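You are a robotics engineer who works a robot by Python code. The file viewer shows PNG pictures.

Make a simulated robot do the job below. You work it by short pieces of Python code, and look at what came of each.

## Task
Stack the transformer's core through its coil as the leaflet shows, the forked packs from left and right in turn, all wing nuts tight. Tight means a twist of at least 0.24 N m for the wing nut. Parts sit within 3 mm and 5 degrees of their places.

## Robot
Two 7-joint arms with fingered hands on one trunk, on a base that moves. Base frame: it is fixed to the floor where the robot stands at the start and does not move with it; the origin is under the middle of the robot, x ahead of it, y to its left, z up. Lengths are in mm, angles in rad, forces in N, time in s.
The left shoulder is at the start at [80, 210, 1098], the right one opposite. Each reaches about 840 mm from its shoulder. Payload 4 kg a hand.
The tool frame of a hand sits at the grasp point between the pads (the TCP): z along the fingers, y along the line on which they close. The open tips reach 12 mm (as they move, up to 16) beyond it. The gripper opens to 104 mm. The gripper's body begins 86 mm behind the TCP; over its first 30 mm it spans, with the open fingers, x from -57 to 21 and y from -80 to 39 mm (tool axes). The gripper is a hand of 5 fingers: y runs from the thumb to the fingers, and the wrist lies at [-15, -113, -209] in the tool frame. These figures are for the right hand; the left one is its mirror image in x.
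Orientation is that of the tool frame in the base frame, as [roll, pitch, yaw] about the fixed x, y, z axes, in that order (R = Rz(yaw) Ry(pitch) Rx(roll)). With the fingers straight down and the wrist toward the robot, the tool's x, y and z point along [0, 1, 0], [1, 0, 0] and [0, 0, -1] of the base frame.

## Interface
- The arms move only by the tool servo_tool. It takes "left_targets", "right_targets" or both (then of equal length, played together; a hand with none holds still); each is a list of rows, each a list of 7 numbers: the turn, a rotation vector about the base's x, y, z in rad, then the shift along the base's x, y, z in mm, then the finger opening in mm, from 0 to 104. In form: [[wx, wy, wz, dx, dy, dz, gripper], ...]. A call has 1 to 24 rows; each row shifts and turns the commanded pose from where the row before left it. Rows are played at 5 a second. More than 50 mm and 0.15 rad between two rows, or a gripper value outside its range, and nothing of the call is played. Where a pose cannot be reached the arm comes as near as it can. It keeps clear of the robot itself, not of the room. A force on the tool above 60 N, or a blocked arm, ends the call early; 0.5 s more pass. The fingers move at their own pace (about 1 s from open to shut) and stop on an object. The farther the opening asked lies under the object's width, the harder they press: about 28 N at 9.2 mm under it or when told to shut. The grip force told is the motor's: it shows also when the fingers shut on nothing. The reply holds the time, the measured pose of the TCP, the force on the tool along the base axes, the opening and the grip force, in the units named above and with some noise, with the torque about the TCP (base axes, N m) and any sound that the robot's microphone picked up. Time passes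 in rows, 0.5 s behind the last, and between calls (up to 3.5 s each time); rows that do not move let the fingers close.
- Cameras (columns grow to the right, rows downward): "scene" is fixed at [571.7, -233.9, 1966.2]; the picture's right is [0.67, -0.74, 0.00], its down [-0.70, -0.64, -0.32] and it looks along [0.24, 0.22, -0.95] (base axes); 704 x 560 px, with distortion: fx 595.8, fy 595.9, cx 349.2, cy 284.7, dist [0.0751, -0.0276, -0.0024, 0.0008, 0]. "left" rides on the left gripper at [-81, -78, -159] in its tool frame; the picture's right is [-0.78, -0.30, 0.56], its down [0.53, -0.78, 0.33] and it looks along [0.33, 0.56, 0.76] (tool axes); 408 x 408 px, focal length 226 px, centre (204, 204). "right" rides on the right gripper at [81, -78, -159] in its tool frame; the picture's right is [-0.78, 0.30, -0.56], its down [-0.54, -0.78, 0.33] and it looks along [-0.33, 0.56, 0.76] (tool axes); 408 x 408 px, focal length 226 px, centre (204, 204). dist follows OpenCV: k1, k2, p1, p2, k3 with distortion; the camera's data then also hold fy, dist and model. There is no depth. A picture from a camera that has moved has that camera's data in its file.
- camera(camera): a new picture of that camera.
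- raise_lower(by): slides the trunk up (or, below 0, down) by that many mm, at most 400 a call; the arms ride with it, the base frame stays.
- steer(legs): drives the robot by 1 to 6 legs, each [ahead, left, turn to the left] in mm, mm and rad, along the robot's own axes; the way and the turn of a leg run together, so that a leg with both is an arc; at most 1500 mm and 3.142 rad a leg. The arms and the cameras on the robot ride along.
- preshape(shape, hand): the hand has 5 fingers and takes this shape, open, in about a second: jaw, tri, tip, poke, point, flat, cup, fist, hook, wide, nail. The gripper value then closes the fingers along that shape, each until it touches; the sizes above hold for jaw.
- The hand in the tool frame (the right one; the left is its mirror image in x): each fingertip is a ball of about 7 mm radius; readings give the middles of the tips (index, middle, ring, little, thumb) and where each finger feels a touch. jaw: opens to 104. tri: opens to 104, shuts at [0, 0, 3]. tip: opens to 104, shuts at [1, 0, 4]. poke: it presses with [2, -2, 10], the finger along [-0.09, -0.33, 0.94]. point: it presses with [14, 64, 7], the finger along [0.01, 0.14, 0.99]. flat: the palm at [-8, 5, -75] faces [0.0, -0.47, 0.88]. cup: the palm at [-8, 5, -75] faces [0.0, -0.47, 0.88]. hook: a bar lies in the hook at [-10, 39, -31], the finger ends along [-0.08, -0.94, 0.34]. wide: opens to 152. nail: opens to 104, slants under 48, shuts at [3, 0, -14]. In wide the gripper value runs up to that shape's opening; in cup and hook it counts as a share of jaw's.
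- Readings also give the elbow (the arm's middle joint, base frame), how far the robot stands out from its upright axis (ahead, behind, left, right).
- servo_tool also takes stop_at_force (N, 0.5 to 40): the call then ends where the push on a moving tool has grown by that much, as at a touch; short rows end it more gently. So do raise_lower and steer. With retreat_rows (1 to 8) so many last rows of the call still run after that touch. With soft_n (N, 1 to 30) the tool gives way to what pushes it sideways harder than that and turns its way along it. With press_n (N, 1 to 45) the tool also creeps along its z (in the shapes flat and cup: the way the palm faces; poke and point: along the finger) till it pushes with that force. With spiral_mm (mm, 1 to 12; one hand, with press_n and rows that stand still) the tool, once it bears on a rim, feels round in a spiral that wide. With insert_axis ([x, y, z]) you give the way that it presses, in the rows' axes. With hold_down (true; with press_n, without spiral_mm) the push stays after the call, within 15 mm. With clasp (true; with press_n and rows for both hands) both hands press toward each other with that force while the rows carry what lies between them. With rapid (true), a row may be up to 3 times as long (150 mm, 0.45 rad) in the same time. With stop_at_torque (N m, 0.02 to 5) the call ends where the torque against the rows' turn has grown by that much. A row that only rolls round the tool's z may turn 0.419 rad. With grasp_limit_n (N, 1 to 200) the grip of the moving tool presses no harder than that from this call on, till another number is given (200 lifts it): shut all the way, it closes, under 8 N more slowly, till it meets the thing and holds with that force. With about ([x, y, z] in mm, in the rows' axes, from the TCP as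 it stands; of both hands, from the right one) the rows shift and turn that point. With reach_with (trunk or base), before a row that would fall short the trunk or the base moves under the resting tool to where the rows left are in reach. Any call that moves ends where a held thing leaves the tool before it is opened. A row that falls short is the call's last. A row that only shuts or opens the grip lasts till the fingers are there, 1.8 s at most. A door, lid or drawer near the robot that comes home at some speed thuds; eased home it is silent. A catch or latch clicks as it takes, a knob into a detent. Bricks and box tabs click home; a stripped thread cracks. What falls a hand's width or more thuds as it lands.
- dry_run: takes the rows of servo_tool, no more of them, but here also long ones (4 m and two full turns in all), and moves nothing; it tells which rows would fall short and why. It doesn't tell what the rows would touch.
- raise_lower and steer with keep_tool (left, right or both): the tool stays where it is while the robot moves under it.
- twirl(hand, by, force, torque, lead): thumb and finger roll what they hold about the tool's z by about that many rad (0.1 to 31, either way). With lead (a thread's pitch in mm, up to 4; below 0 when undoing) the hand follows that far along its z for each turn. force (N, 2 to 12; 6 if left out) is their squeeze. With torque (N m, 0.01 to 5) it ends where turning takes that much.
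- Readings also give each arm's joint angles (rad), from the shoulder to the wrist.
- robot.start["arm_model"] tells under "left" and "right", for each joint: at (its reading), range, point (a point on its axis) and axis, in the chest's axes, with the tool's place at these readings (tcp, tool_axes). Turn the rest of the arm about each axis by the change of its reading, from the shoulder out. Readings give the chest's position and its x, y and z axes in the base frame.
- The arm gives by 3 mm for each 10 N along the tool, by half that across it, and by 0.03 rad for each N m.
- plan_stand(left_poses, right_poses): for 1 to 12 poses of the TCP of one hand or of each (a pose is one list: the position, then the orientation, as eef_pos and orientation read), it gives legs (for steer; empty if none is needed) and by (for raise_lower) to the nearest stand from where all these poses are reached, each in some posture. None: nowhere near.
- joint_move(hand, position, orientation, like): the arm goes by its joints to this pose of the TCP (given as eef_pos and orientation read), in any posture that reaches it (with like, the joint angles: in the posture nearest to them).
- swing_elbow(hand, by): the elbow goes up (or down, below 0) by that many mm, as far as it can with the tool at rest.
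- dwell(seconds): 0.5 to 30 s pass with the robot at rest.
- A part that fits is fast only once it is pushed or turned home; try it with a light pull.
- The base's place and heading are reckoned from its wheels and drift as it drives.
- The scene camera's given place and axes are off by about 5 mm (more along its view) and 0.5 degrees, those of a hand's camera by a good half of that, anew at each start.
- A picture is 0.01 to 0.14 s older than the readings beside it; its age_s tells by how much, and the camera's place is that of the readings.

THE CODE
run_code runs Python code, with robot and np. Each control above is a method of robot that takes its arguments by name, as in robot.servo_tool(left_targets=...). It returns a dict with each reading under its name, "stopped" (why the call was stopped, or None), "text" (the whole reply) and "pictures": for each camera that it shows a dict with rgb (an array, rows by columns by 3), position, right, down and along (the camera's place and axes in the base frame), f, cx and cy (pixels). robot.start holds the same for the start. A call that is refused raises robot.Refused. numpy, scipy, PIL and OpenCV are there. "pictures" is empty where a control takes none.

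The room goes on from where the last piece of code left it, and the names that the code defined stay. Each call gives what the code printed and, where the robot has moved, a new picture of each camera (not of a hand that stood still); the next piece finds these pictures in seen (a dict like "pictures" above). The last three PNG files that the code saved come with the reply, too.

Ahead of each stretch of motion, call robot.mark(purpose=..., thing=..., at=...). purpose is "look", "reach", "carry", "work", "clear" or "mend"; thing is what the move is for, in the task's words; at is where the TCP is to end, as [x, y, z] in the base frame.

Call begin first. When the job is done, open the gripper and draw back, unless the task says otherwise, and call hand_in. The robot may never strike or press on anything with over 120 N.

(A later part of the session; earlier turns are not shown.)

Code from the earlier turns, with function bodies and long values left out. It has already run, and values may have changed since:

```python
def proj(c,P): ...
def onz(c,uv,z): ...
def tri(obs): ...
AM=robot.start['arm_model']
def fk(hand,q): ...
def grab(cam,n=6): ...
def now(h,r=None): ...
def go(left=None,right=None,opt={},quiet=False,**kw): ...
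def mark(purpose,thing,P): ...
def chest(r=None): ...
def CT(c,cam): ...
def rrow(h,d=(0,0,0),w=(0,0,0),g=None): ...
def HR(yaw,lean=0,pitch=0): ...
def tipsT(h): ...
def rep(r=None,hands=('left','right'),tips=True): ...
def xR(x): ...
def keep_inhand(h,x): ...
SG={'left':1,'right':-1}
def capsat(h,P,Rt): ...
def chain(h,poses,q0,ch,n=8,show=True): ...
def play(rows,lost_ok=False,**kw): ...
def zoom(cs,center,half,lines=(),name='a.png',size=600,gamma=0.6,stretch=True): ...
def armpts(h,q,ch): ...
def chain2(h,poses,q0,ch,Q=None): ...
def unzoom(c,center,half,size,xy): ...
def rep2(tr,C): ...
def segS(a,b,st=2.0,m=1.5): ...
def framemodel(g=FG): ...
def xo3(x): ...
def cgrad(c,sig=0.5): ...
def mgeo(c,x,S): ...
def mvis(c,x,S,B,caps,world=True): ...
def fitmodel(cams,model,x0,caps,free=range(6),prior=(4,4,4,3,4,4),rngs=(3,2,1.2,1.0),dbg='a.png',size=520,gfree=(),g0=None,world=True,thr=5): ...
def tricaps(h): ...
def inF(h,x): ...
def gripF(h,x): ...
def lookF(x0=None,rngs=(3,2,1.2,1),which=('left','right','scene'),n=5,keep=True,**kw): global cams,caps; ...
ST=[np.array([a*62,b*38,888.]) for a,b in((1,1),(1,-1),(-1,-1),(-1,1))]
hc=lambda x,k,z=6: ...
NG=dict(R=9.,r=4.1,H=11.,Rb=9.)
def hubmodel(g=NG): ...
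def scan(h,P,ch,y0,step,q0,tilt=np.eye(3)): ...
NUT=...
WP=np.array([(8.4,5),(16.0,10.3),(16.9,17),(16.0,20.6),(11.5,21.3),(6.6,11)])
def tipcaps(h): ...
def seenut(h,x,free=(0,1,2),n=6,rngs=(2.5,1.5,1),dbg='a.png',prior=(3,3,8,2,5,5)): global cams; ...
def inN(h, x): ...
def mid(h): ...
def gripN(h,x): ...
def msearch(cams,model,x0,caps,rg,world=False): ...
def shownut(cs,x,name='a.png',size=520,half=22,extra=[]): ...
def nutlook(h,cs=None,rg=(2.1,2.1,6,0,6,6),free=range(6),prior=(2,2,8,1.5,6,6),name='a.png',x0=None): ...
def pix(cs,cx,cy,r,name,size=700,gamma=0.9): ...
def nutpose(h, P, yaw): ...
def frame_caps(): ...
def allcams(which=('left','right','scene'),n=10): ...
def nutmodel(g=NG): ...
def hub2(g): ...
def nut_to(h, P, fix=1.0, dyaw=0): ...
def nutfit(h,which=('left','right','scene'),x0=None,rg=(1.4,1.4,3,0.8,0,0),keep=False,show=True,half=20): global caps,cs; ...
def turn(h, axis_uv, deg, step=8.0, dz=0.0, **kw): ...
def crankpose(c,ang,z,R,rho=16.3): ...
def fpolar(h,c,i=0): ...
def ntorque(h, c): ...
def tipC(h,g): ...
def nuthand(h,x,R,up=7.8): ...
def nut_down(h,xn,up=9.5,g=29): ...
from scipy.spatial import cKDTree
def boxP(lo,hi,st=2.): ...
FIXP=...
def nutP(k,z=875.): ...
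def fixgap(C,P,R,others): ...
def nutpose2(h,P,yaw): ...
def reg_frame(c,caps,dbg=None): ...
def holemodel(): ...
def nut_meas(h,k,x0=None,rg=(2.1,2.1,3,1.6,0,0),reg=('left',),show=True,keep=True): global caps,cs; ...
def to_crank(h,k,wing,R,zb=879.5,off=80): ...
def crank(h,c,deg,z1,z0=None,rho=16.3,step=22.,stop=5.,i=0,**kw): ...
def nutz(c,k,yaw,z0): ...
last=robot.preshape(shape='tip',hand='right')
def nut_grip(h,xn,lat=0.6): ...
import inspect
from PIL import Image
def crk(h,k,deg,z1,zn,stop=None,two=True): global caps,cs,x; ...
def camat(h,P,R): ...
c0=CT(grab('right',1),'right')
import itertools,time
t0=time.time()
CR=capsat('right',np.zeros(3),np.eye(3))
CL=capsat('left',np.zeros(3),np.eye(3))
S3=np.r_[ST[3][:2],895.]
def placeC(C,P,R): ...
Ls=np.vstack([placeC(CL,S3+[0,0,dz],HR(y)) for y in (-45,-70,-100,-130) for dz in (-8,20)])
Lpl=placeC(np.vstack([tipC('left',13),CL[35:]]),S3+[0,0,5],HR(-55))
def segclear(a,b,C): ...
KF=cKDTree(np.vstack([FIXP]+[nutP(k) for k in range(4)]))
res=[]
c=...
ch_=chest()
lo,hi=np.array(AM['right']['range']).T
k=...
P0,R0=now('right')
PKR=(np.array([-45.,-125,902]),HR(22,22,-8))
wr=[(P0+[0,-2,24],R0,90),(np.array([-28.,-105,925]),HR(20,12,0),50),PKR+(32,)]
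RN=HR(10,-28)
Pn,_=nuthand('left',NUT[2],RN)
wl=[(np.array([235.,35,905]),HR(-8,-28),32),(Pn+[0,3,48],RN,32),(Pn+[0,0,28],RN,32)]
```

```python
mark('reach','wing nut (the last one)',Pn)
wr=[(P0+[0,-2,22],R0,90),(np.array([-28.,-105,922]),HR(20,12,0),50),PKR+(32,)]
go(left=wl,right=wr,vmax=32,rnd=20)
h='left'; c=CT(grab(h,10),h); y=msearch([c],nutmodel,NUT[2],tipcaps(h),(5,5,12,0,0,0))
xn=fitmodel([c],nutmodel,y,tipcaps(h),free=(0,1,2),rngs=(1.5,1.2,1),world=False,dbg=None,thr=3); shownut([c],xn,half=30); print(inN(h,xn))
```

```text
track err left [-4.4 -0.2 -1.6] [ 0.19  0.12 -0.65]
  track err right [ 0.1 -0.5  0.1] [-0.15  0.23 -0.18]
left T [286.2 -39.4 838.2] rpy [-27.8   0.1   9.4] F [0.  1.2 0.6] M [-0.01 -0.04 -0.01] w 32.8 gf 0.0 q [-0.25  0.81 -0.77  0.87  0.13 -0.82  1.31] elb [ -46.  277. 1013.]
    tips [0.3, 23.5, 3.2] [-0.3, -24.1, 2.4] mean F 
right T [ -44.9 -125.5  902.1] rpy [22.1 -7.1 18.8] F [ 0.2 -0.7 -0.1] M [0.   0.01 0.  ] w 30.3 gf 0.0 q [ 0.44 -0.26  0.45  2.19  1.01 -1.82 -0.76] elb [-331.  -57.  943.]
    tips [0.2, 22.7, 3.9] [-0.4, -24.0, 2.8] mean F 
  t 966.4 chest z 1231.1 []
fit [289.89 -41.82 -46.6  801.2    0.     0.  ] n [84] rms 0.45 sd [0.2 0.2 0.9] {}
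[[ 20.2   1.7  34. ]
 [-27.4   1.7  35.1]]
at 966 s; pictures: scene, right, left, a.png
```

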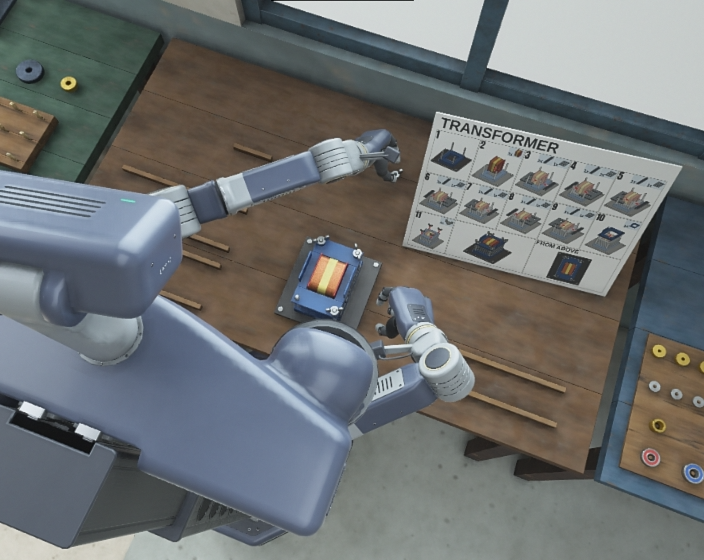

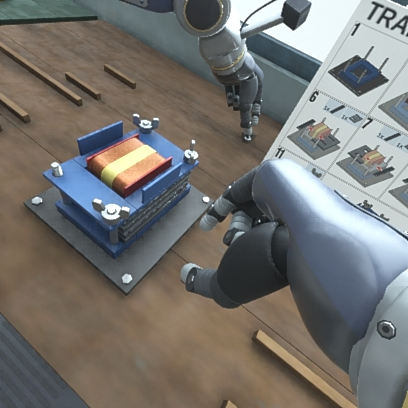

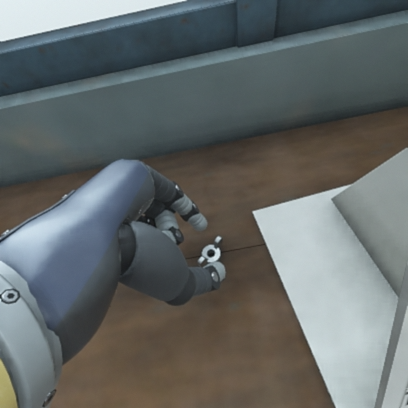

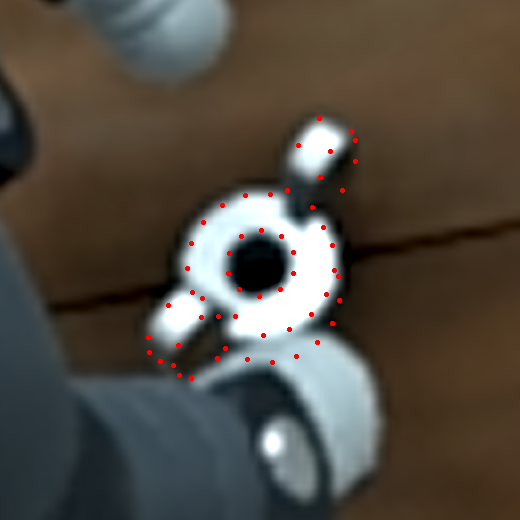

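```python
xn=nut_down('left',xn); rep(hands=['left'])
```

```text
None
fit [289.85 -41.25 -46.43 801.2    0.     0.  ] n [76] rms 0.48 sd [0.2 0.2 1.1] {}
[[ 21.7  -2.3   8.8]
 [-21.5  -2.3  11.4]]
left T [290.5 -41.6 814.7] rpy [-28.    0.1   9.4] F [ 0.2 -0.2  0.1] M [ 0.02 -0.01  0.01] w 27.6 gf 0.1 q [-0.28  0.81 -0.76  0.77  0.12 -0.74  1.32] elb [ -47.  271. 1012.]
    tips [0.3, 21.1, 5.1] [-0.4, -22.1, 2.6] mean F 
  t 968.1 chest z 1231.1 []
at 968 s; pictures: scene, left, a.png
```

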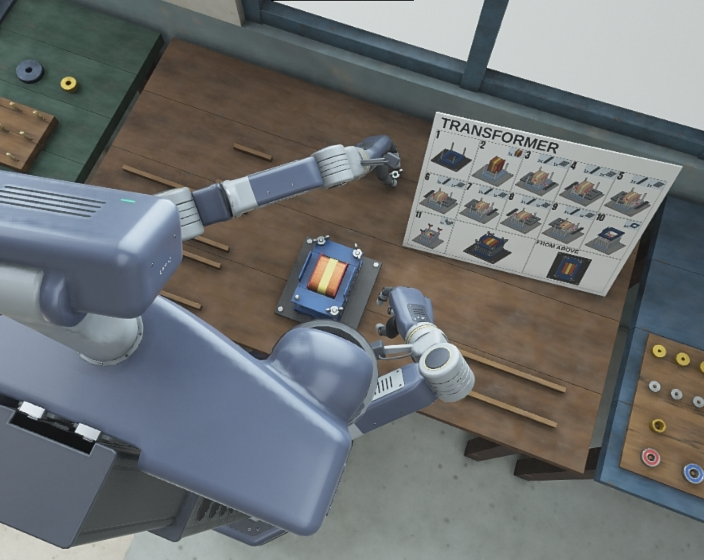

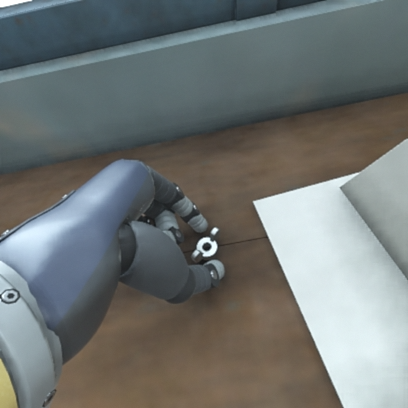

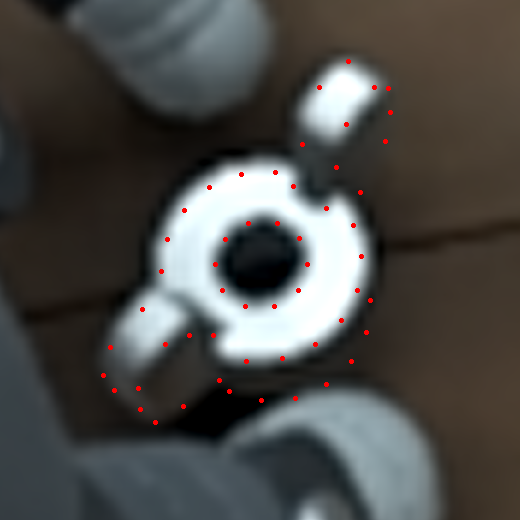

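```python
xn2=nut_grip('left',xn); print(xn2)
```

```text
stopped in row 6 (left hand): the force on the tool changed by as much as was asked; the commanded pose now lies on the row's line, as far along as the tool got [[23.1, 2.9, 6.1], [-20.9, 2.9, 9.0]] None
  track err left [-0.  -0.1 -0.1] [-0. -0.  0.]
left T [291.1 -36.6 812.1] rpy [-27.9   0.    9.5] F [-0.2  0.3 -0.2] M [ 0.02 -0.02  0.05] w 11.6 gf 9.3 q [-0.27  0.8  -0.76  0.78  0.11 -0.74  1.31] elb [ -47.  274. 1009.]
    tips [-0.7, 12.1, 4.1] [-0.1, -12.7, 3.0] mean F 
  t 971.5 chest z 1231.1 ['left_touch: [[-1.9, 6.8, 4.6], -, -, -, [-1.0, -7.6, 4.4]]']
fit [290.76 -42.13 -46.81 801.2    0.     0.  ] n [51] rms 0.44 sd [0.3 0.2 1. ] {}
tips [[13.2, 3.4, 7.6], [-11.6, 3.4, 8.3]] touch [[8.0, 1.9, 7.7], None, None, None, [-6.4, 2.2, 7.5]]
[290.75694136 -42.13370564 -46.80855199 801.2          0.           0.        ]
at 971 s; pictures: scene, left, a.png
```

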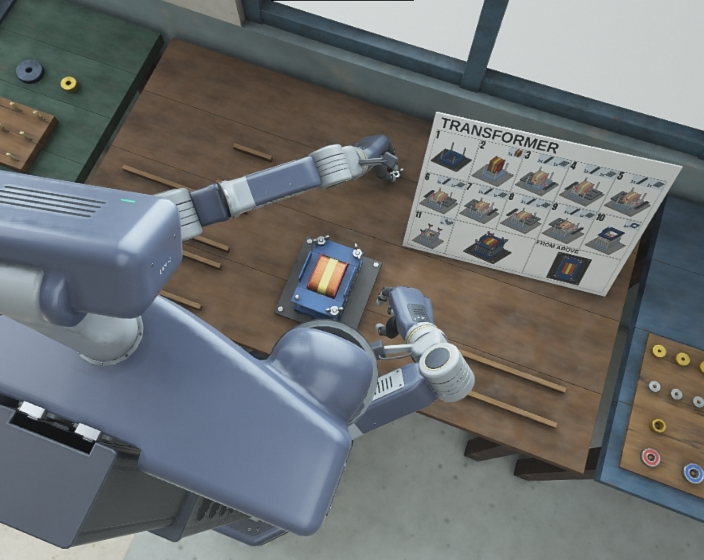

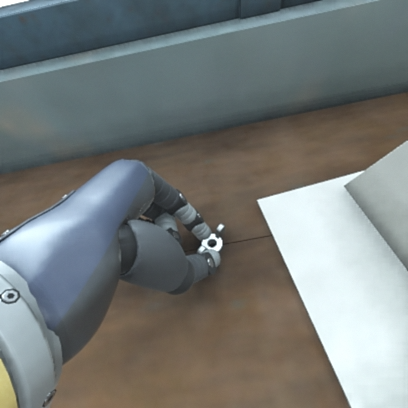

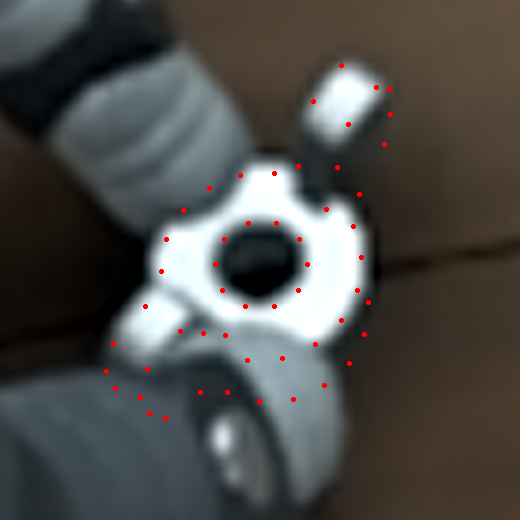

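```python
h='left'; t=tipsT(h)[[0,4]]; e=t[0]-t[1]; e[2]=0; e/=np.linalg.norm(e); nn=np.array([-e[1],e[0],0]); d=-2.8*nn+0.4*e
play({h:[rrow(h,g=21),rrow(h,d*0.5,g=21),rrow(h,d*0.5,g=21),rrow(h,g=21)]},lost_ok=True,quiet=True); print(inN(h,xn2))
play({h:[rrow(h,g=0)]},grasp_limit_n=9)
c=CT(grab(h,10),h); y=msearch([c],nutmodel,xn2,tipcaps(h),(2.8,2.8,9,0,0,0))
xn=fitmodel([c],nutmodel,y,tipcaps(h),free=(0,1,2),rngs=(1.2,1),world=False,dbg=None,thr=3); shownut([c],xn); gripN(h,xn); keep_inhand(h,xn)
```

```text
[[ 17.2  -0.9   9.1]
 [-17.5  -0.9   9.1]]
  track err left [-0.4 -0.6  0.7] [ 0.09 -0.01 -0.02]
left T [291.3 -40.6 813.4] rpy [-27.8   0.    9.4] F [-0.8  0.5  0.8] M [-0.02  0.01  0.01] w 9.8 gf 9.1 q [-0.28  0.81 -0.76  0.77  0.12 -0.74  1.32] elb [ -44.  273. 1011.]
    tips [-0.6, 11.6, 4.2] [-0.3, -13.6, 2.8] mean F [-0.15  0.14  0.17]
  t 974.4 chest z 1231.1 ['left_touch: [[-1.0, 7.1, 4.3], -, -, -, [1.5, -8.7, 2.6]]']
fit [291.41 -43.28 -52.98 801.2    0.     0.  ] n [54] rms 0.43 sd [0.2 0.2 0.9] {}
tips [[11.9, 0.6, 8.8], [-13.4, 0.6, 9.9]] touch [[7.4, 0.0, 8.9], None, None, None, [-8.5, 2.4, 9.2]]
at 974 s; pictures: scene, a.png
```

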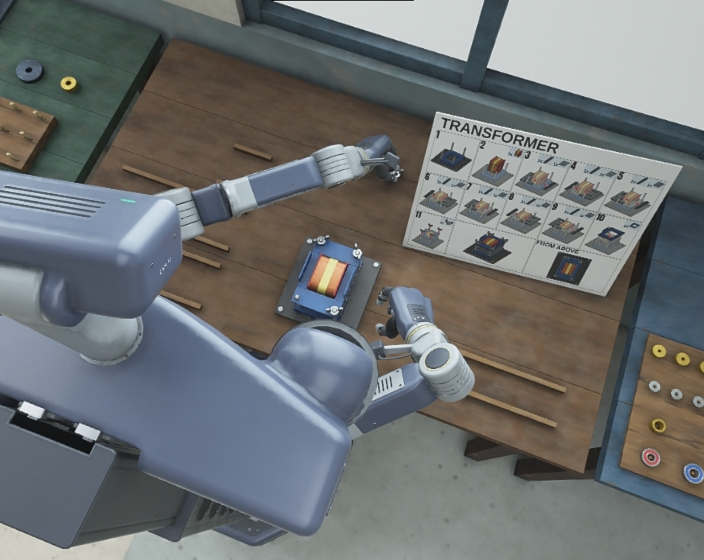

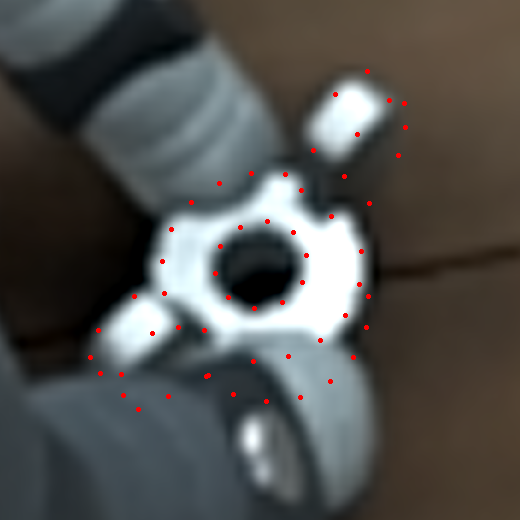

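```python
mark('carry','wing nut (the last one)',np.r_[ST[3][:2],890])
play({h:[rrow(h,(0,0,2)),rrow(h,(0,0,4)),rrow(h,(0,0,5)),rrow(h,(0,0,4))]},grasp_limit_n=10)
x=nutlook(h); keep_inhand(h,x)
```

```text
track err left [ 1.4  0.6 -0.4] [ 0.04 -0.01 -0.01]
left T [292.9 -39.8 827.7] rpy [-27.8   0.    9.4] F [ 0.7 -0.6  0. ] M [0.02 0.02 0.02] w 7.8 gf 4.5 q [-0.27  0.82 -0.75  0.81  0.12 -0.78  1.3 ] elb [ -46.  272. 1012.]
    tips [-1.0, 7.8, 2.8] [0.2, -9.7, 1.7] mean F 
  t 975.6 chest z 1231.1 ['left_touch: [[-0.7, 3.3, 5.7], -, -, -, [1.3, -10.9, 9.5]]']
fit [291.7  -41.88 -55.2  815.63  -5.63  -7.51] n [22] rms 0.25 sd [0.9 0.5 2.6 1.3 3.1 2.4] {}
  was [293.  -42.4 -53.  815.5   0.    0. ]
tips [[9.3, 0.5, 10.1], [-8.3, 0.5, 10.5]] touch [[4.9, -0.9, 7.4], None, None, None, [-9.2, -2.2, 3.1]]
at 976 s; pictures: scene, left, a.png
```

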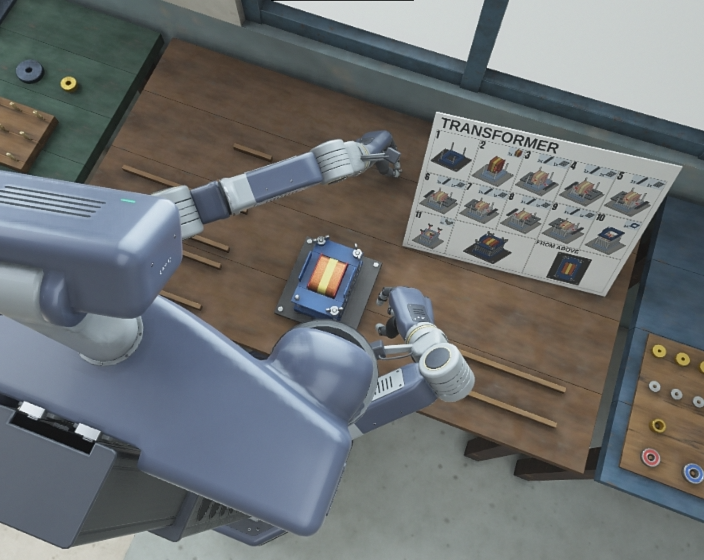

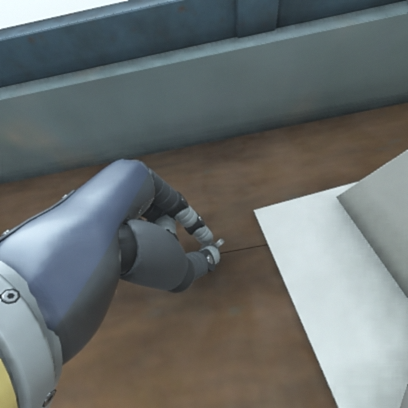

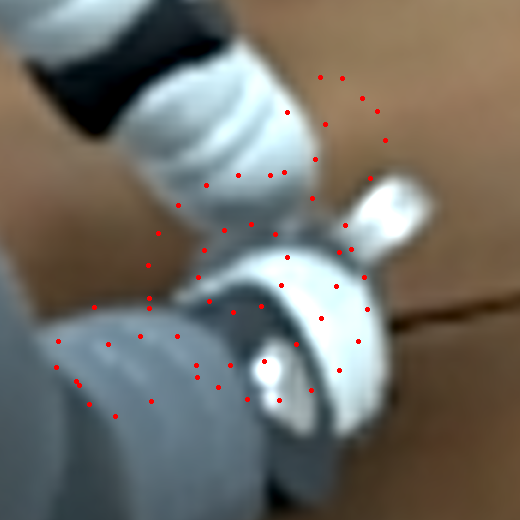

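```python
cs=[CT(grab(k,10),k) for k in ('left','right','scene')]
P=mid('left'); print(P,tipsT('left')[[0,4]])
ims=[]
for c in cs:
    zoom([c],P-[0,0,8],30,name='a.png',size=520,gamma=0.8); ims.append(np.array(Image.open('a.png')))
Image.fromarray(np.hstack(ims)).save('a.png')
r=robot.camera(camera='left'); print({k:v for k,v in r.items() if k.startswith('left')})
```

```text
[292.16887814 -41.29710487 825.89786663] [[300.930092   -40.64767376 825.68722257]
 [283.40766428 -41.94653598 826.10851068]]
{}
at 976 s; pictures: a.png
```

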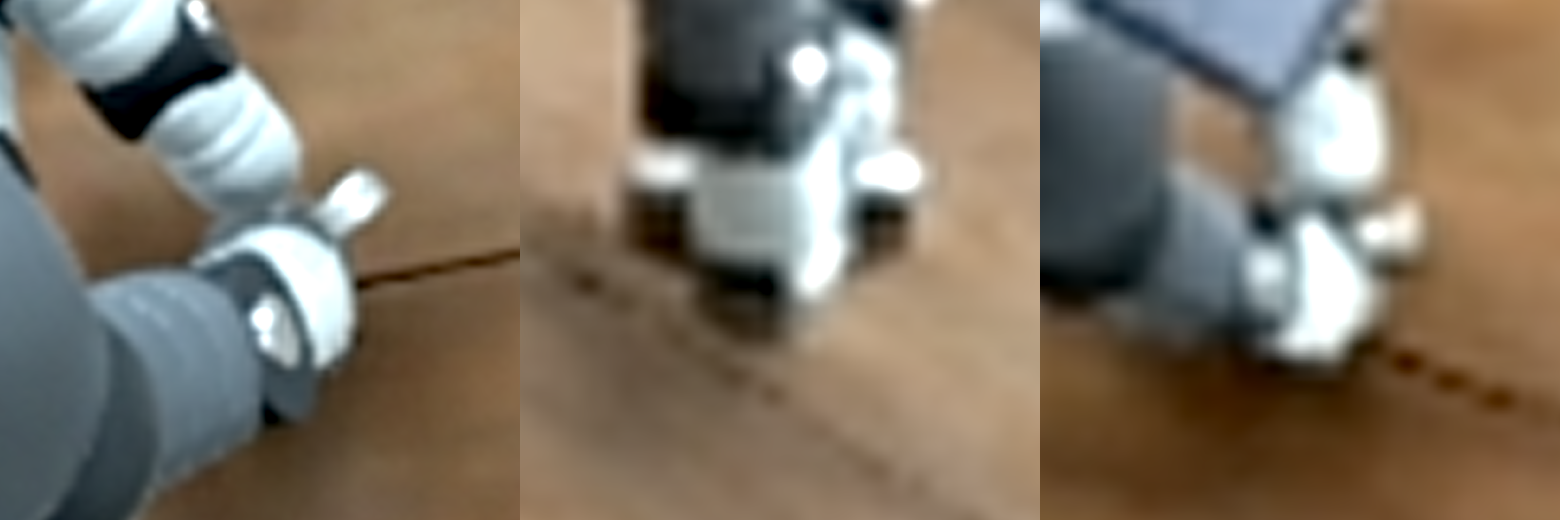

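```python
ce=P-[0,0,8]; U=lambda i,xy:(cs[i],unzoom(cs[i],ce,30,520,(xy[0]-520*i,xy[1])))
A,e=tri([U(0,(360,196)),U(1,(890,172)),U(2,(1388,228))]); print(A,e)
A2,e=tri([U(0,(360,196)),U(2,(1388,228))]); print(A2,e)
for i in range(3): print([np.round((proj(cs[i],p)-unzoom(cs[i],ce,30,520,(0,0)))/(unzoom(cs[i],ce,30,520,(1,1))-unzoom(cs[i],ce,30,520,(0,0))))+[520*i,0] for p in tipsT('left')[[0,4]]])
for z in (820,824,828,832): print(z,onz(*U(1,(665,172)),z),onz(*U(1,(890,172)),z),onz(*U(0,(360,196)),z))
print([c['position'] for c in cs])
```

```text
[289.01498223 -51.44909587 836.44552512] [array([-2.7,  1.3]), array([1.2, 0.3]), array([-0. ,  0.1])]
[285.13043008 -53.04570155 845.14635834] [array([-0.7,  1.1]), array([ 0.4, -0.2])]
[array([236., 164.]), array([269., 306.])]
[array([835., 173.]), array([781., 230.])]
[array([1325.,  160.]), array([1285.,  290.])]
820 [291.55963413 -24.60002685 820.        ] [318.25439106 -42.58239325 820.        ] [296.85389291 -53.99196231 820.        ]
824 [284.55369186 -26.50687028 824.        ] [310.81575055 -44.19775853 824.        ] [295.11365599 -53.95113314 824.        ]
828 [277.54774959 -28.41371372 828.        ] [303.37711003 -45.81312382 828.        ] [293.37341906 -53.91030397 828.        ]
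832 [270.54180731 -30.32055715 832.        ] [295.93846951 -47.4284891  832.        ] [291.63318213 -53.8694748  832.        ]
[array([ 215.27949734,  -52.07807639, 1007.50181477]), array([-140.66288639, -142.24025897, 1066.77481131]), array([-343.77912585, -175.62995912, 1964.89346036])]
at 976 s; pictures: none, as the robot has not moved
```

```python
mark('mend','wing nut (set down to pinch it lower)',now('left')[0]-[0,0,10])
play({h:[rrow(h,(0,0,-3)),rrow(h,(0,0,-3))]+[rrow(h,(0,0,-1.0))]*8},stop_at_force=1.8,lost_ok=True)
cs=[CT(grab(k,10),k) for k in ('left','right','scene')]
P=mid('left'); print(P); ims=[]
for c in cs:
    zoom([c],P-[0,0,8],30,name='a.png',size=520,gamma=0.8); ims.append(np.array(Image.open('a.png')))
Image.fromarray(np.hstack(ims)).save('a.png')
```

```text
left T [292.1 -40.4 819.9] rpy [-27.8   0.    9.4] F [0.8 0.2 0.9] M [-0.02 -0.02  0.02] w 7.0 gf 4.8 q [-0.28  0.81 -0.75  0.78  0.12 -0.75  1.31] elb [ -46.  272. 1012.]
    tips [-1.8, 6.6, 1.9] [0.2, -9.7, 1.7] mean F 
  t 977.7 chest z 1231.1 ['left_touch: [[0.5, 2.8, 5.8], -, -, -, [1.6, -10.8, 10.0]]', "stopped in row 8 (left hand): the force on the tool changed by as much as was asked; the commanded pose now lies on the row's line, as far along as the tool got"]
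[290.80885688 -42.19457346 818.68291183]
at 978 s; pictures: scene, left, a.png
```

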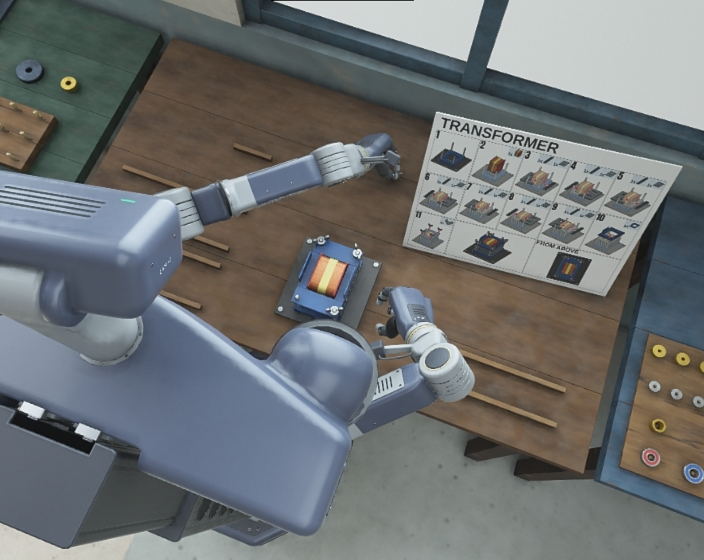

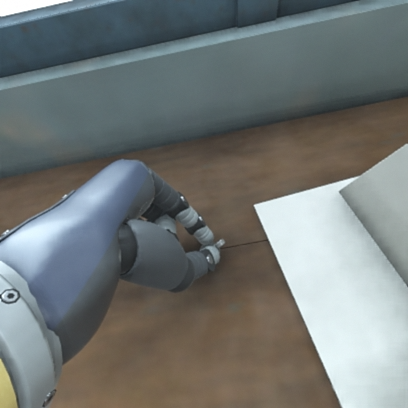

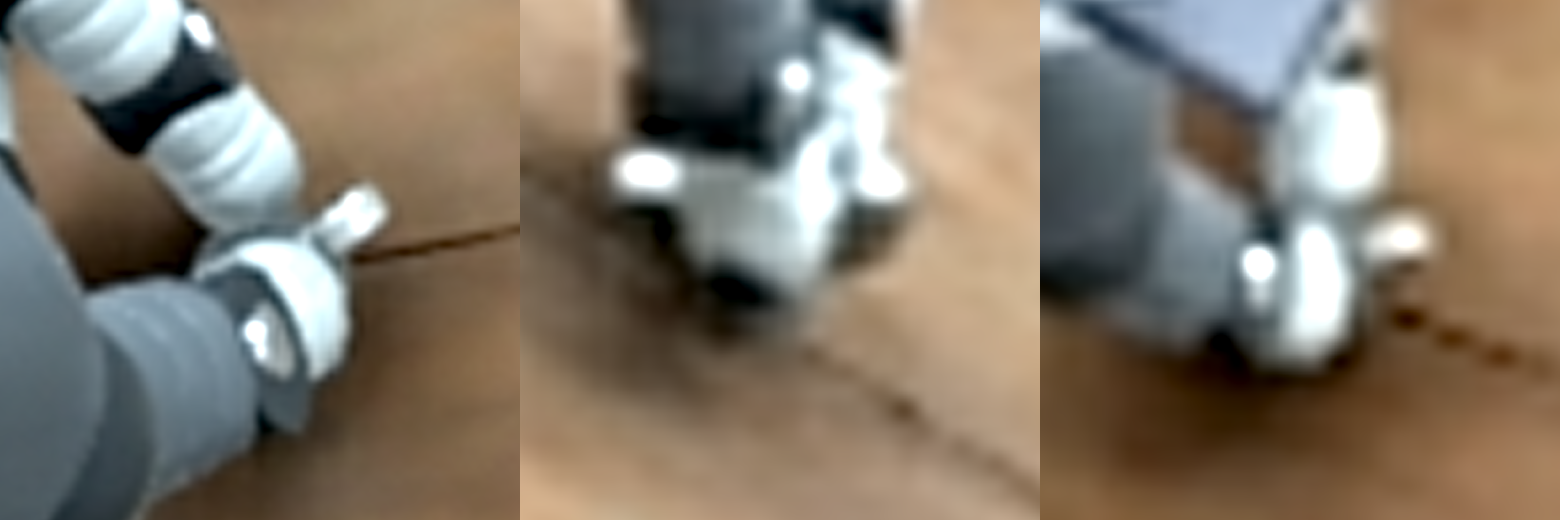

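```python
play({h:[rrow(h,g=14),rrow(h,g=20),rrow(h,g=26),rrow(h,g=29)]},lost_ok=True)
c=CT(grab(h,10),h); y=msearch([c],nutmodel,np.array([290,-43,-60,801.2,0,0]),tipcaps(h),(5,5,21,0,0,0))
xn=fitmodel([c],nutmodel,y,tipcaps(h),free=(0,1,2),rngs=(1.5,1.2,1),world=False,dbg=None,thr=3); shownut([c],xn,half=30); print(inN(h,xn))
```

```text
track err left [ 0.1 -0.1  0. ] [-0.  0.  0.]
left T [292.1 -40.5 819.9] rpy [-27.8   0.    9.4] F [ 0.6  0.6 -1. ] M [ 0.02 -0.02 -0.04] w 28.0 gf 0.1 q [-0.28  0.81 -0.75  0.78  0.12 -0.75  1.31] elb [ -46.  272. 1012.]
    tips [-0.3, 21.2, 4.0] [0.3, -22.7, 2.3] mean F [-0.19  0.05  0.13]
  t 979.6 chest z 1231.1 []
fit [284.18 -39.35 -76.65 801.2    0.     0.  ] n [36] rms 0.33 sd [0.3 0.3 1.7] {}
[[ 29.   -3.7  15.3]
 [-14.9  -3.7  16.5]]
at 980 s; pictures: scene, left, a.png
```

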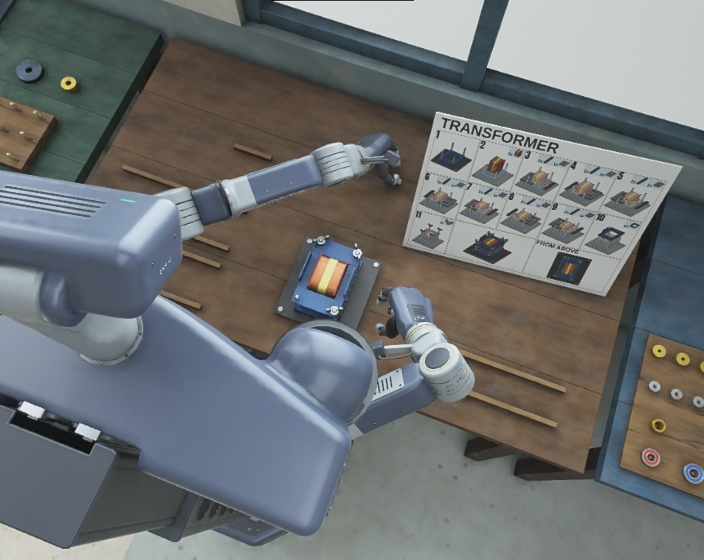

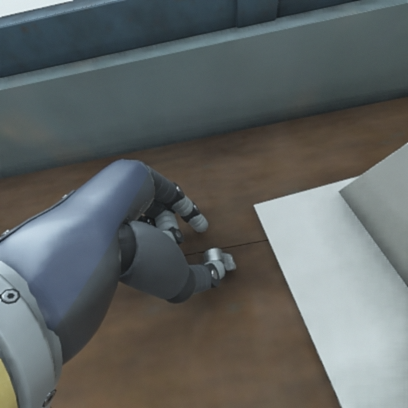

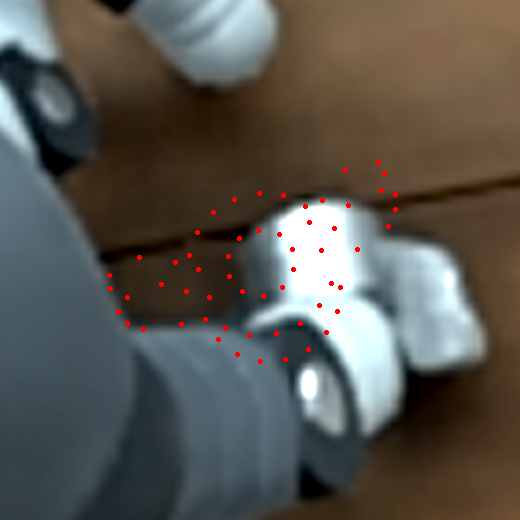

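```python
print(WP,NG); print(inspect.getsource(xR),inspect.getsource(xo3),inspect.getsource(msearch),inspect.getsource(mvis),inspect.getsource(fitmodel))
cs=[CT(grab(k,12),k) for k in ('left','right','scene')]
ce=np.array([281.,-44,809]); ims=[]
for c in cs:
    zoom([c],ce,30,name='a.png',size=520,gamma=0.8); ims.append(np.array(Image.open('a.png')))
Image.fromarray(np.hstack(ims)).save('a.png')
```

```text
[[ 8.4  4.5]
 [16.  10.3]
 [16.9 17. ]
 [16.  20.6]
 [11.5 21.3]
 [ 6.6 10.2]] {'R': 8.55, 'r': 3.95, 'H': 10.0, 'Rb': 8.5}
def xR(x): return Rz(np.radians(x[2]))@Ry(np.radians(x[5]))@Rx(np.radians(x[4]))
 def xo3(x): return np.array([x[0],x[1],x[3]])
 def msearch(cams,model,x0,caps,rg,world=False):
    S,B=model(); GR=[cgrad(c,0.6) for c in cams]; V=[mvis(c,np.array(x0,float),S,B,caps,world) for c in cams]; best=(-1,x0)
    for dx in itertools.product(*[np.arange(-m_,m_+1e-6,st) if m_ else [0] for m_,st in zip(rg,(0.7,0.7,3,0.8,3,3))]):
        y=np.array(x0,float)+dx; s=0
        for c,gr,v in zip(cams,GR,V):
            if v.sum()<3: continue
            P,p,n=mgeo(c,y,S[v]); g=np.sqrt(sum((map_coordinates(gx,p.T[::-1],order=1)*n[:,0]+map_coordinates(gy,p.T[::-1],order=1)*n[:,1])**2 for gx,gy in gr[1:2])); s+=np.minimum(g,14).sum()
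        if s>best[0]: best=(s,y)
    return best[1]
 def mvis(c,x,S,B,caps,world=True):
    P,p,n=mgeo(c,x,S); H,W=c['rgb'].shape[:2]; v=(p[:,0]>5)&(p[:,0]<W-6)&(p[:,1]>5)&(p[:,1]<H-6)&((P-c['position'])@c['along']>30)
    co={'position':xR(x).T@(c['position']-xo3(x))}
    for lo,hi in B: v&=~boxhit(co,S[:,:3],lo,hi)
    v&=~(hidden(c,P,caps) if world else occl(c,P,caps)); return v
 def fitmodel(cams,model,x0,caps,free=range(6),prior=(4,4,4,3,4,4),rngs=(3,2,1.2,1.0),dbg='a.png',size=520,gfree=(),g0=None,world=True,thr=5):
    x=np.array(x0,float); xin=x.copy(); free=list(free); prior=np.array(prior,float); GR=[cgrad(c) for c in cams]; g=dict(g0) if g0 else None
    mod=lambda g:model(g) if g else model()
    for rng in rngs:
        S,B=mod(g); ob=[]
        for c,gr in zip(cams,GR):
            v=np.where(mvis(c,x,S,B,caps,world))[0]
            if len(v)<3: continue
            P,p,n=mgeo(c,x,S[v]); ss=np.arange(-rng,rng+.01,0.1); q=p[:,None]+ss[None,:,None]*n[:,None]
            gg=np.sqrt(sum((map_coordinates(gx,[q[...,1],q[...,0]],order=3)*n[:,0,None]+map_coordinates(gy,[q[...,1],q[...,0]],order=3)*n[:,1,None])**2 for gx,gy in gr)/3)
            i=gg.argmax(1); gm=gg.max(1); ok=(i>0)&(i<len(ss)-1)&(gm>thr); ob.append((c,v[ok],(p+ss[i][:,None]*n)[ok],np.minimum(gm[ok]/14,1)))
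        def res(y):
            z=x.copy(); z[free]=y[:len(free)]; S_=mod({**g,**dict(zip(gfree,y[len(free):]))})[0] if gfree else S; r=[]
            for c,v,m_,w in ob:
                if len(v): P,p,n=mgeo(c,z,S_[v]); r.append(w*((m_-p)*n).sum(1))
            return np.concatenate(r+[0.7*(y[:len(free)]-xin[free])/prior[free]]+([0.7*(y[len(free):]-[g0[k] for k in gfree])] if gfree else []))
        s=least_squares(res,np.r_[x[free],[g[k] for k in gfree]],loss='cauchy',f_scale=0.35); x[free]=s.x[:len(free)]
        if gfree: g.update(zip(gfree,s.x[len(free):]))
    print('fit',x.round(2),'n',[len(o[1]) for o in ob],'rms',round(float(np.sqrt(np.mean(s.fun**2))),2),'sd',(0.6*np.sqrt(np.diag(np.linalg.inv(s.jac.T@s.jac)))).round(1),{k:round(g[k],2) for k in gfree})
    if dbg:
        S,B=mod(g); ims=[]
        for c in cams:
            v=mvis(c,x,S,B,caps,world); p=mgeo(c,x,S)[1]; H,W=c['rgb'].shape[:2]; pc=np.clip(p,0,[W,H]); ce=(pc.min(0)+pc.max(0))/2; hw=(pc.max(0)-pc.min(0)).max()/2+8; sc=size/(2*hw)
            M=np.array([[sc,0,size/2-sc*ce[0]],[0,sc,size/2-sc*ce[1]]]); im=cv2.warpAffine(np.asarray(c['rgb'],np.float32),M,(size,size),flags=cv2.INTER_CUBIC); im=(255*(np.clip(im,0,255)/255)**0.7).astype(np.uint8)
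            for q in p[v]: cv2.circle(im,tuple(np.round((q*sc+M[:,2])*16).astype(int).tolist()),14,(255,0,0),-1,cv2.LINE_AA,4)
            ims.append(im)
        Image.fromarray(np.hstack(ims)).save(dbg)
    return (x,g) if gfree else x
at 980 s; pictures: a.png
```

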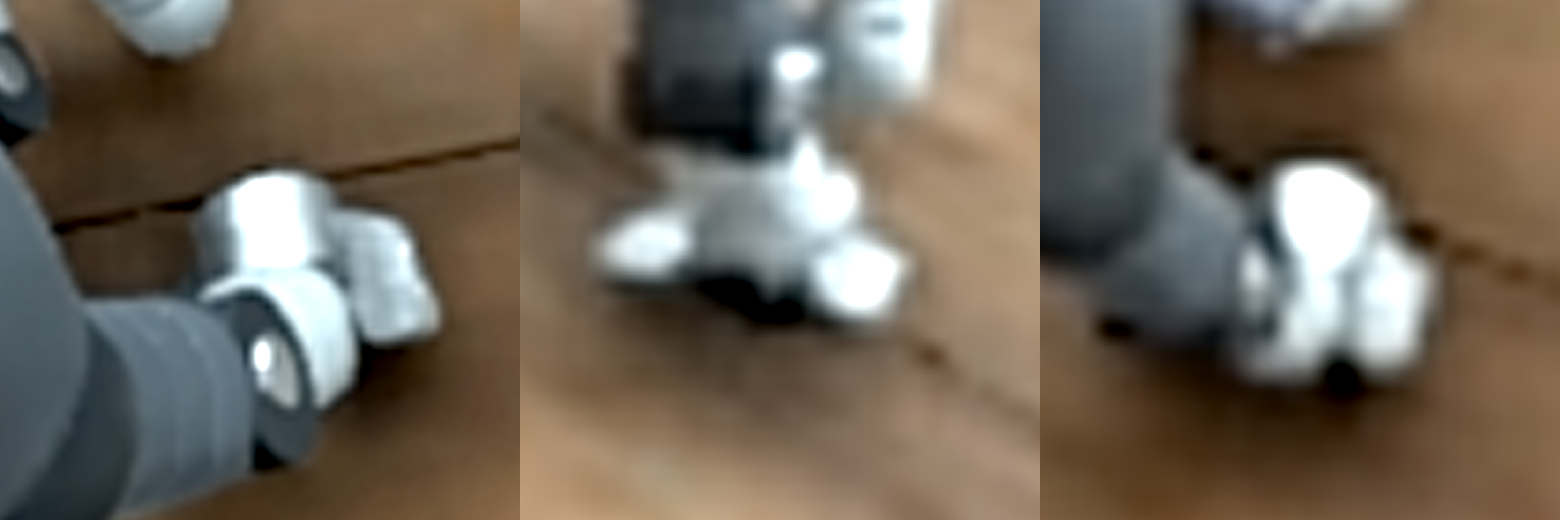

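```python
S,B=nutmodel(); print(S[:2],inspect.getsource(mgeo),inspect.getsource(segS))
RLY=np.array([[0,1,0],[0,0,-1],[-1,0,0]],float).T
def lyingmodel():
    S,B=nutmodel(); S=np.vstack([S]+[segS((s*8.5,0,0.3),(s*8.5,0,4.3),1.2,0.3) for s in(1,-1)]); S=S.copy()
    S[:,:3]=(S[:,:3]-[0,0,5])@RLY.T; S[:,3:6]=S[:,3:6]@RLY.T
    Bo=[]
    for lo,hi in B:
        a=(np.array(lo)-[0,0,5])@RLY.T; b=(np.array(hi)-[0,0,5])@RLY.T; Bo.append((np.minimum(a,b),np.maximum(a,b)))
    return S,Bo
def showm(cs,model,x,name='a.png',size=520,half=24,extra=[]):
    S,B=model(); ims=[]
    for c in cs:
        v=mvis(c,x,S,B,[],False); zoom([c],xo3(x),half,lines=[((S[v,:3]@xR(x).T+xo3(x)),'red')]+extra,name=name,size=size,gamma=0.9); ims.append(np.array(Image.open(name)))
    Image.fromarray(np.hstack(ims)).save(name)
caps=tipcaps('left')
y=msearch(cs[:1],lyingmodel,np.array([283,-45,8,809.7,0,0]),caps,(3.5,3.5,12,0,12,0)); print(y)
xl=fitmodel(cs[:1],lyingmodel,y,caps,free=(0,1,2,4,5),rngs=(1.5,1.2,1),world=False,dbg=None,thr=3,prior=(4,4,10,1,15,15)); showm(cs,lyingmodel,xl)
```

```text
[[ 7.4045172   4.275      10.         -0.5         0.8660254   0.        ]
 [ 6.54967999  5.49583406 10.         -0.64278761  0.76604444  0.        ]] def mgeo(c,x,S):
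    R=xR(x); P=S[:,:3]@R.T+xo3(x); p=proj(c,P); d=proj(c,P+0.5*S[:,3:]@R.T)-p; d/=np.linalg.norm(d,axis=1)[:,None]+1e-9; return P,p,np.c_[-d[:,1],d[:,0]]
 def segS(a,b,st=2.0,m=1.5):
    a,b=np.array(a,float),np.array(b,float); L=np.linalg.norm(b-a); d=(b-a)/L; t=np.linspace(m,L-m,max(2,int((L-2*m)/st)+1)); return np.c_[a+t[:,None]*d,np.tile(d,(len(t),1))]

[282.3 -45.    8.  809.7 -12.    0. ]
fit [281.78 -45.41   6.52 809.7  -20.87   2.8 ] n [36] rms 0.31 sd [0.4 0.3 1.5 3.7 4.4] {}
at 980 s; pictures: a.png
```

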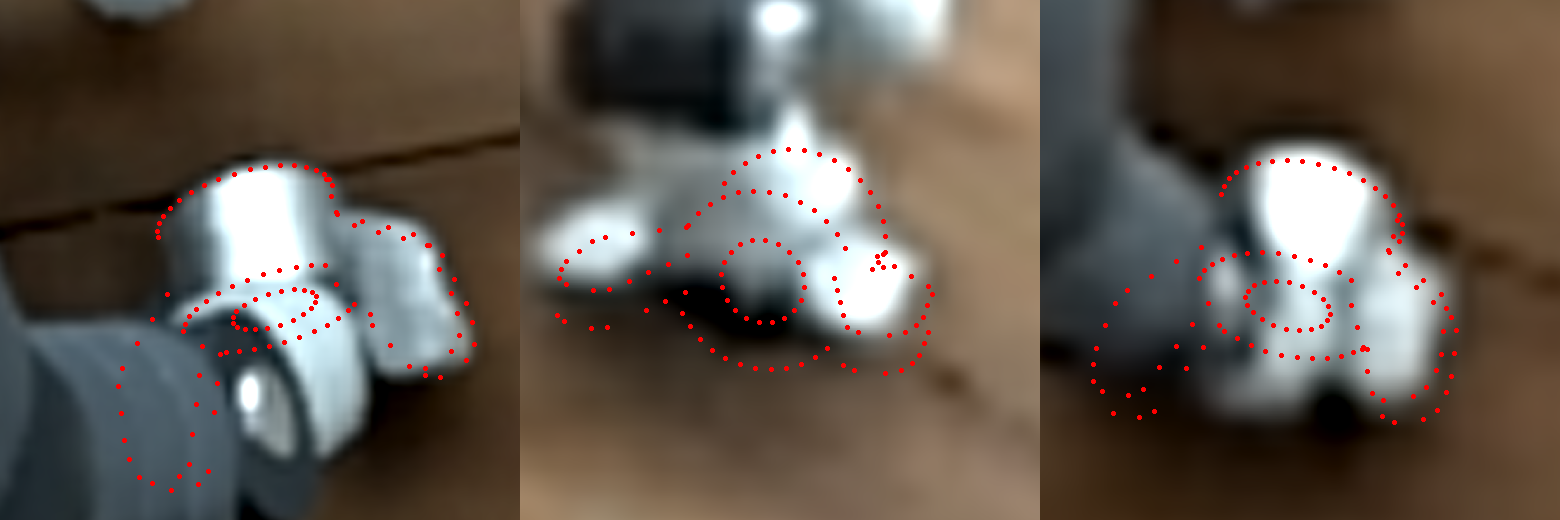

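```python
h='left'; e=np.array([np.cos(np.radians(6.5)),np.sin(np.radians(6.5)),0]); nn=np.array([-e[1],e[0],0]); piv=xo3(xl)+5*e-[0,0,8.5]
t=tipsT(h)[4]; print((t-piv)@e,(t-piv)@nn,t[2]-801.2)
lat=-(t-piv)@nn
path=[(0.3,-0.5,0.5),(1.2,-0.6,1),(2.7,0.2,1),(4.2,1.0,1),(5.7,1.6,1),(7.3,2.1,1),(9,2.5,1),(11,2.9,1),(13,3.1,1),(15,3.3,1),(17,3.4,1),(18.5,3.5,1)]
pts=[np.zeros(3)]+[a*e+[0,0,b]+lat*c_*nn for a,b,c_ in path]
mark('mend','wing nut (tip it upright)',now(h)[0]+pts[-1])
play({h:[rrow(h,b-a) for a,b in zip(pts[:-1],pts[1:])]},stop_at_force=3,lost_ok=True)
cs=[CT(grab(k,10),k) for k in ('left','right','scene')]; ce=np.array([291.,-44,809]); ims=[]
for c in cs:
    zoom([c],ce,32,name='a.png',size=520,gamma=0.8); ims.append(np.array(Image.open('a.png')))
Image.fromarray(np.hstack(ims)).save('a.png'); print(tipsT(h)[4])
```

```text
-16.788570247199978 1.711098981769982 16.538088892931682
  track err left [-0.9  0.5 -0.4] [-0.06  0.04 -0.03]
left T [309.8 -39.6 823. ] rpy [-27.9   0.1   9.4] F [-0.4 -0.4  0.9] M [-0.04 -0.02 -0.01] w 28.0 gf 0.0 q [-0.3   0.87 -0.73  0.69  0.16 -0.71  1.27] elb [ -37.  264. 1022.]
    tips [-0.3, 22.1, 4.2] [0.3, -22.7, 2.3] mean F 
  t 982.4 chest z 1231.1 []
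[287.52464874 -44.05385283 820.85895586]
at 982 s; pictures: scene, left, a.png
```

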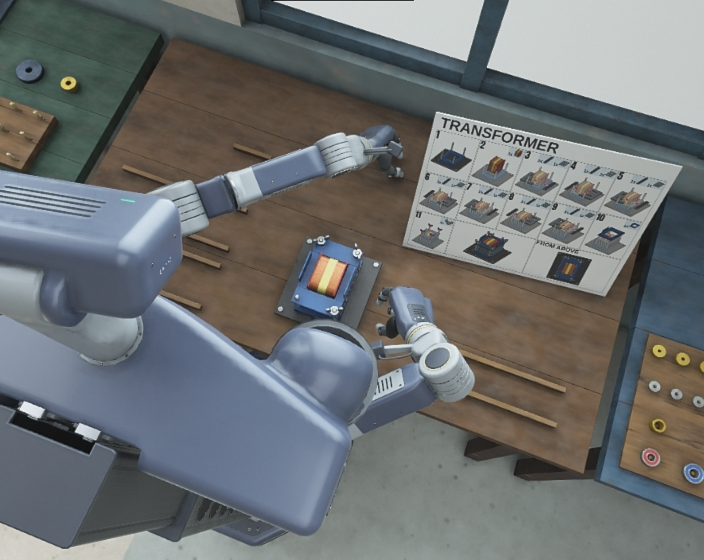

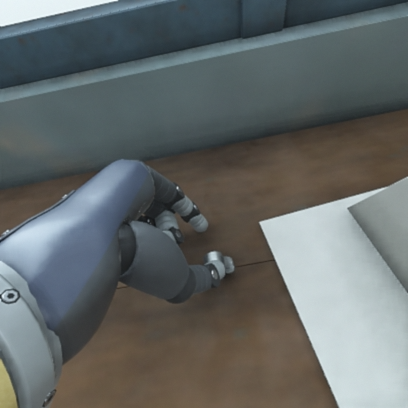

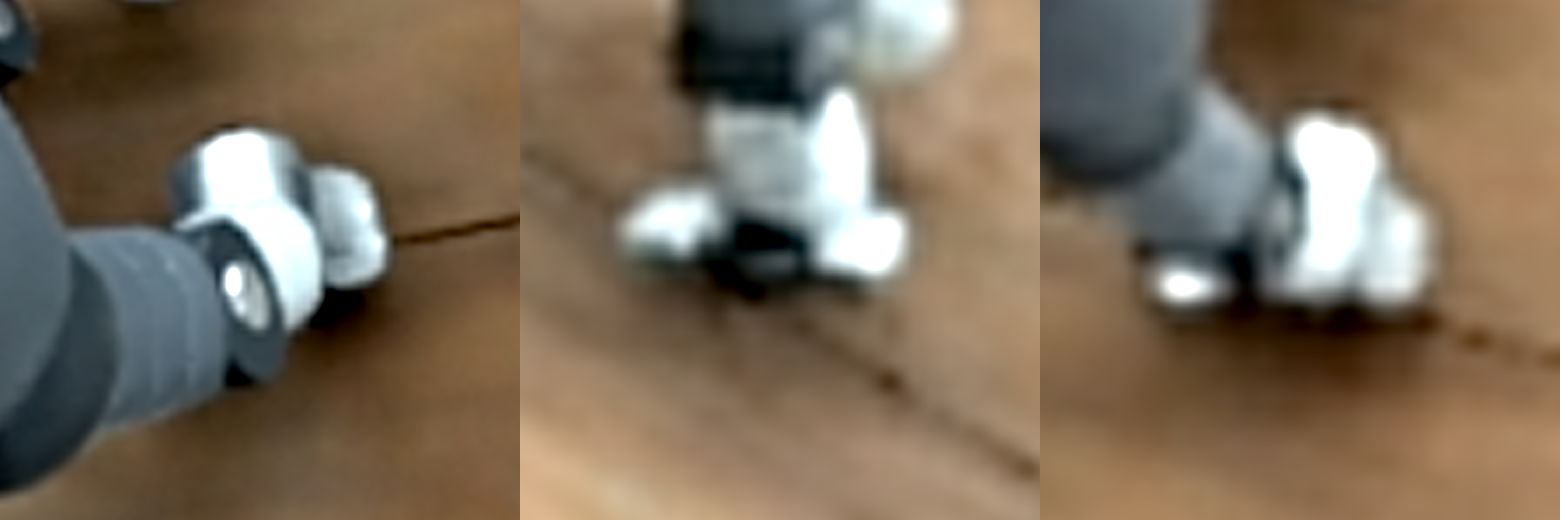

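```python
caps=tipcaps('left'); best=[]
for pit in (0,8,16,24,32):
    z=801.2+8.5*np.cos(np.radians(pit))+5*np.sin(np.radians(pit))
    y=msearch(cs[:1],lyingmodel,np.array([299,-44,8,z,-15,pit]),caps,(3.5,2.8,9,0,9,0))
    best.append(fitmodel(cs[:1],lyingmodel,y,caps,free=(0,1,2,4,5),rngs=(1.5,1.2,1),world=False,dbg=None,thr=3,prior=(4,4,10,1,15,25)))
showm(cs,lyingmodel,best[2])
```

```text
fit [298.6  -40.63  18.67 809.7  -20.29  -3.5 ] n [29] rms 0.31 sd [0.6 0.4 1.5 5.1 5.6] {}
fit [297.57 -42.81   3.28 810.31 -16.56  11.01] n [35] rms 0.27 sd [0.3 0.3 1.7 3.5 4. ] {}
fit [297.17 -42.94   1.56 810.75 -15.11  14.58] n [33] rms 0.27 sd [0.3 0.3 2.1 3.3 4.4] {}
fit [296.5  -43.41   3.07 811.   -23.66  25.81] n [28] rms 0.24 sd [0.3 0.3 2.5 3.2 4.9] {}
fit [296.26 -43.39  -6.33 811.06 -14.47  35.55] n [34] rms 0.26 sd [0.2 0.2 2.1 3.5 3.2] {}
at 982 s; pictures: a.png
```

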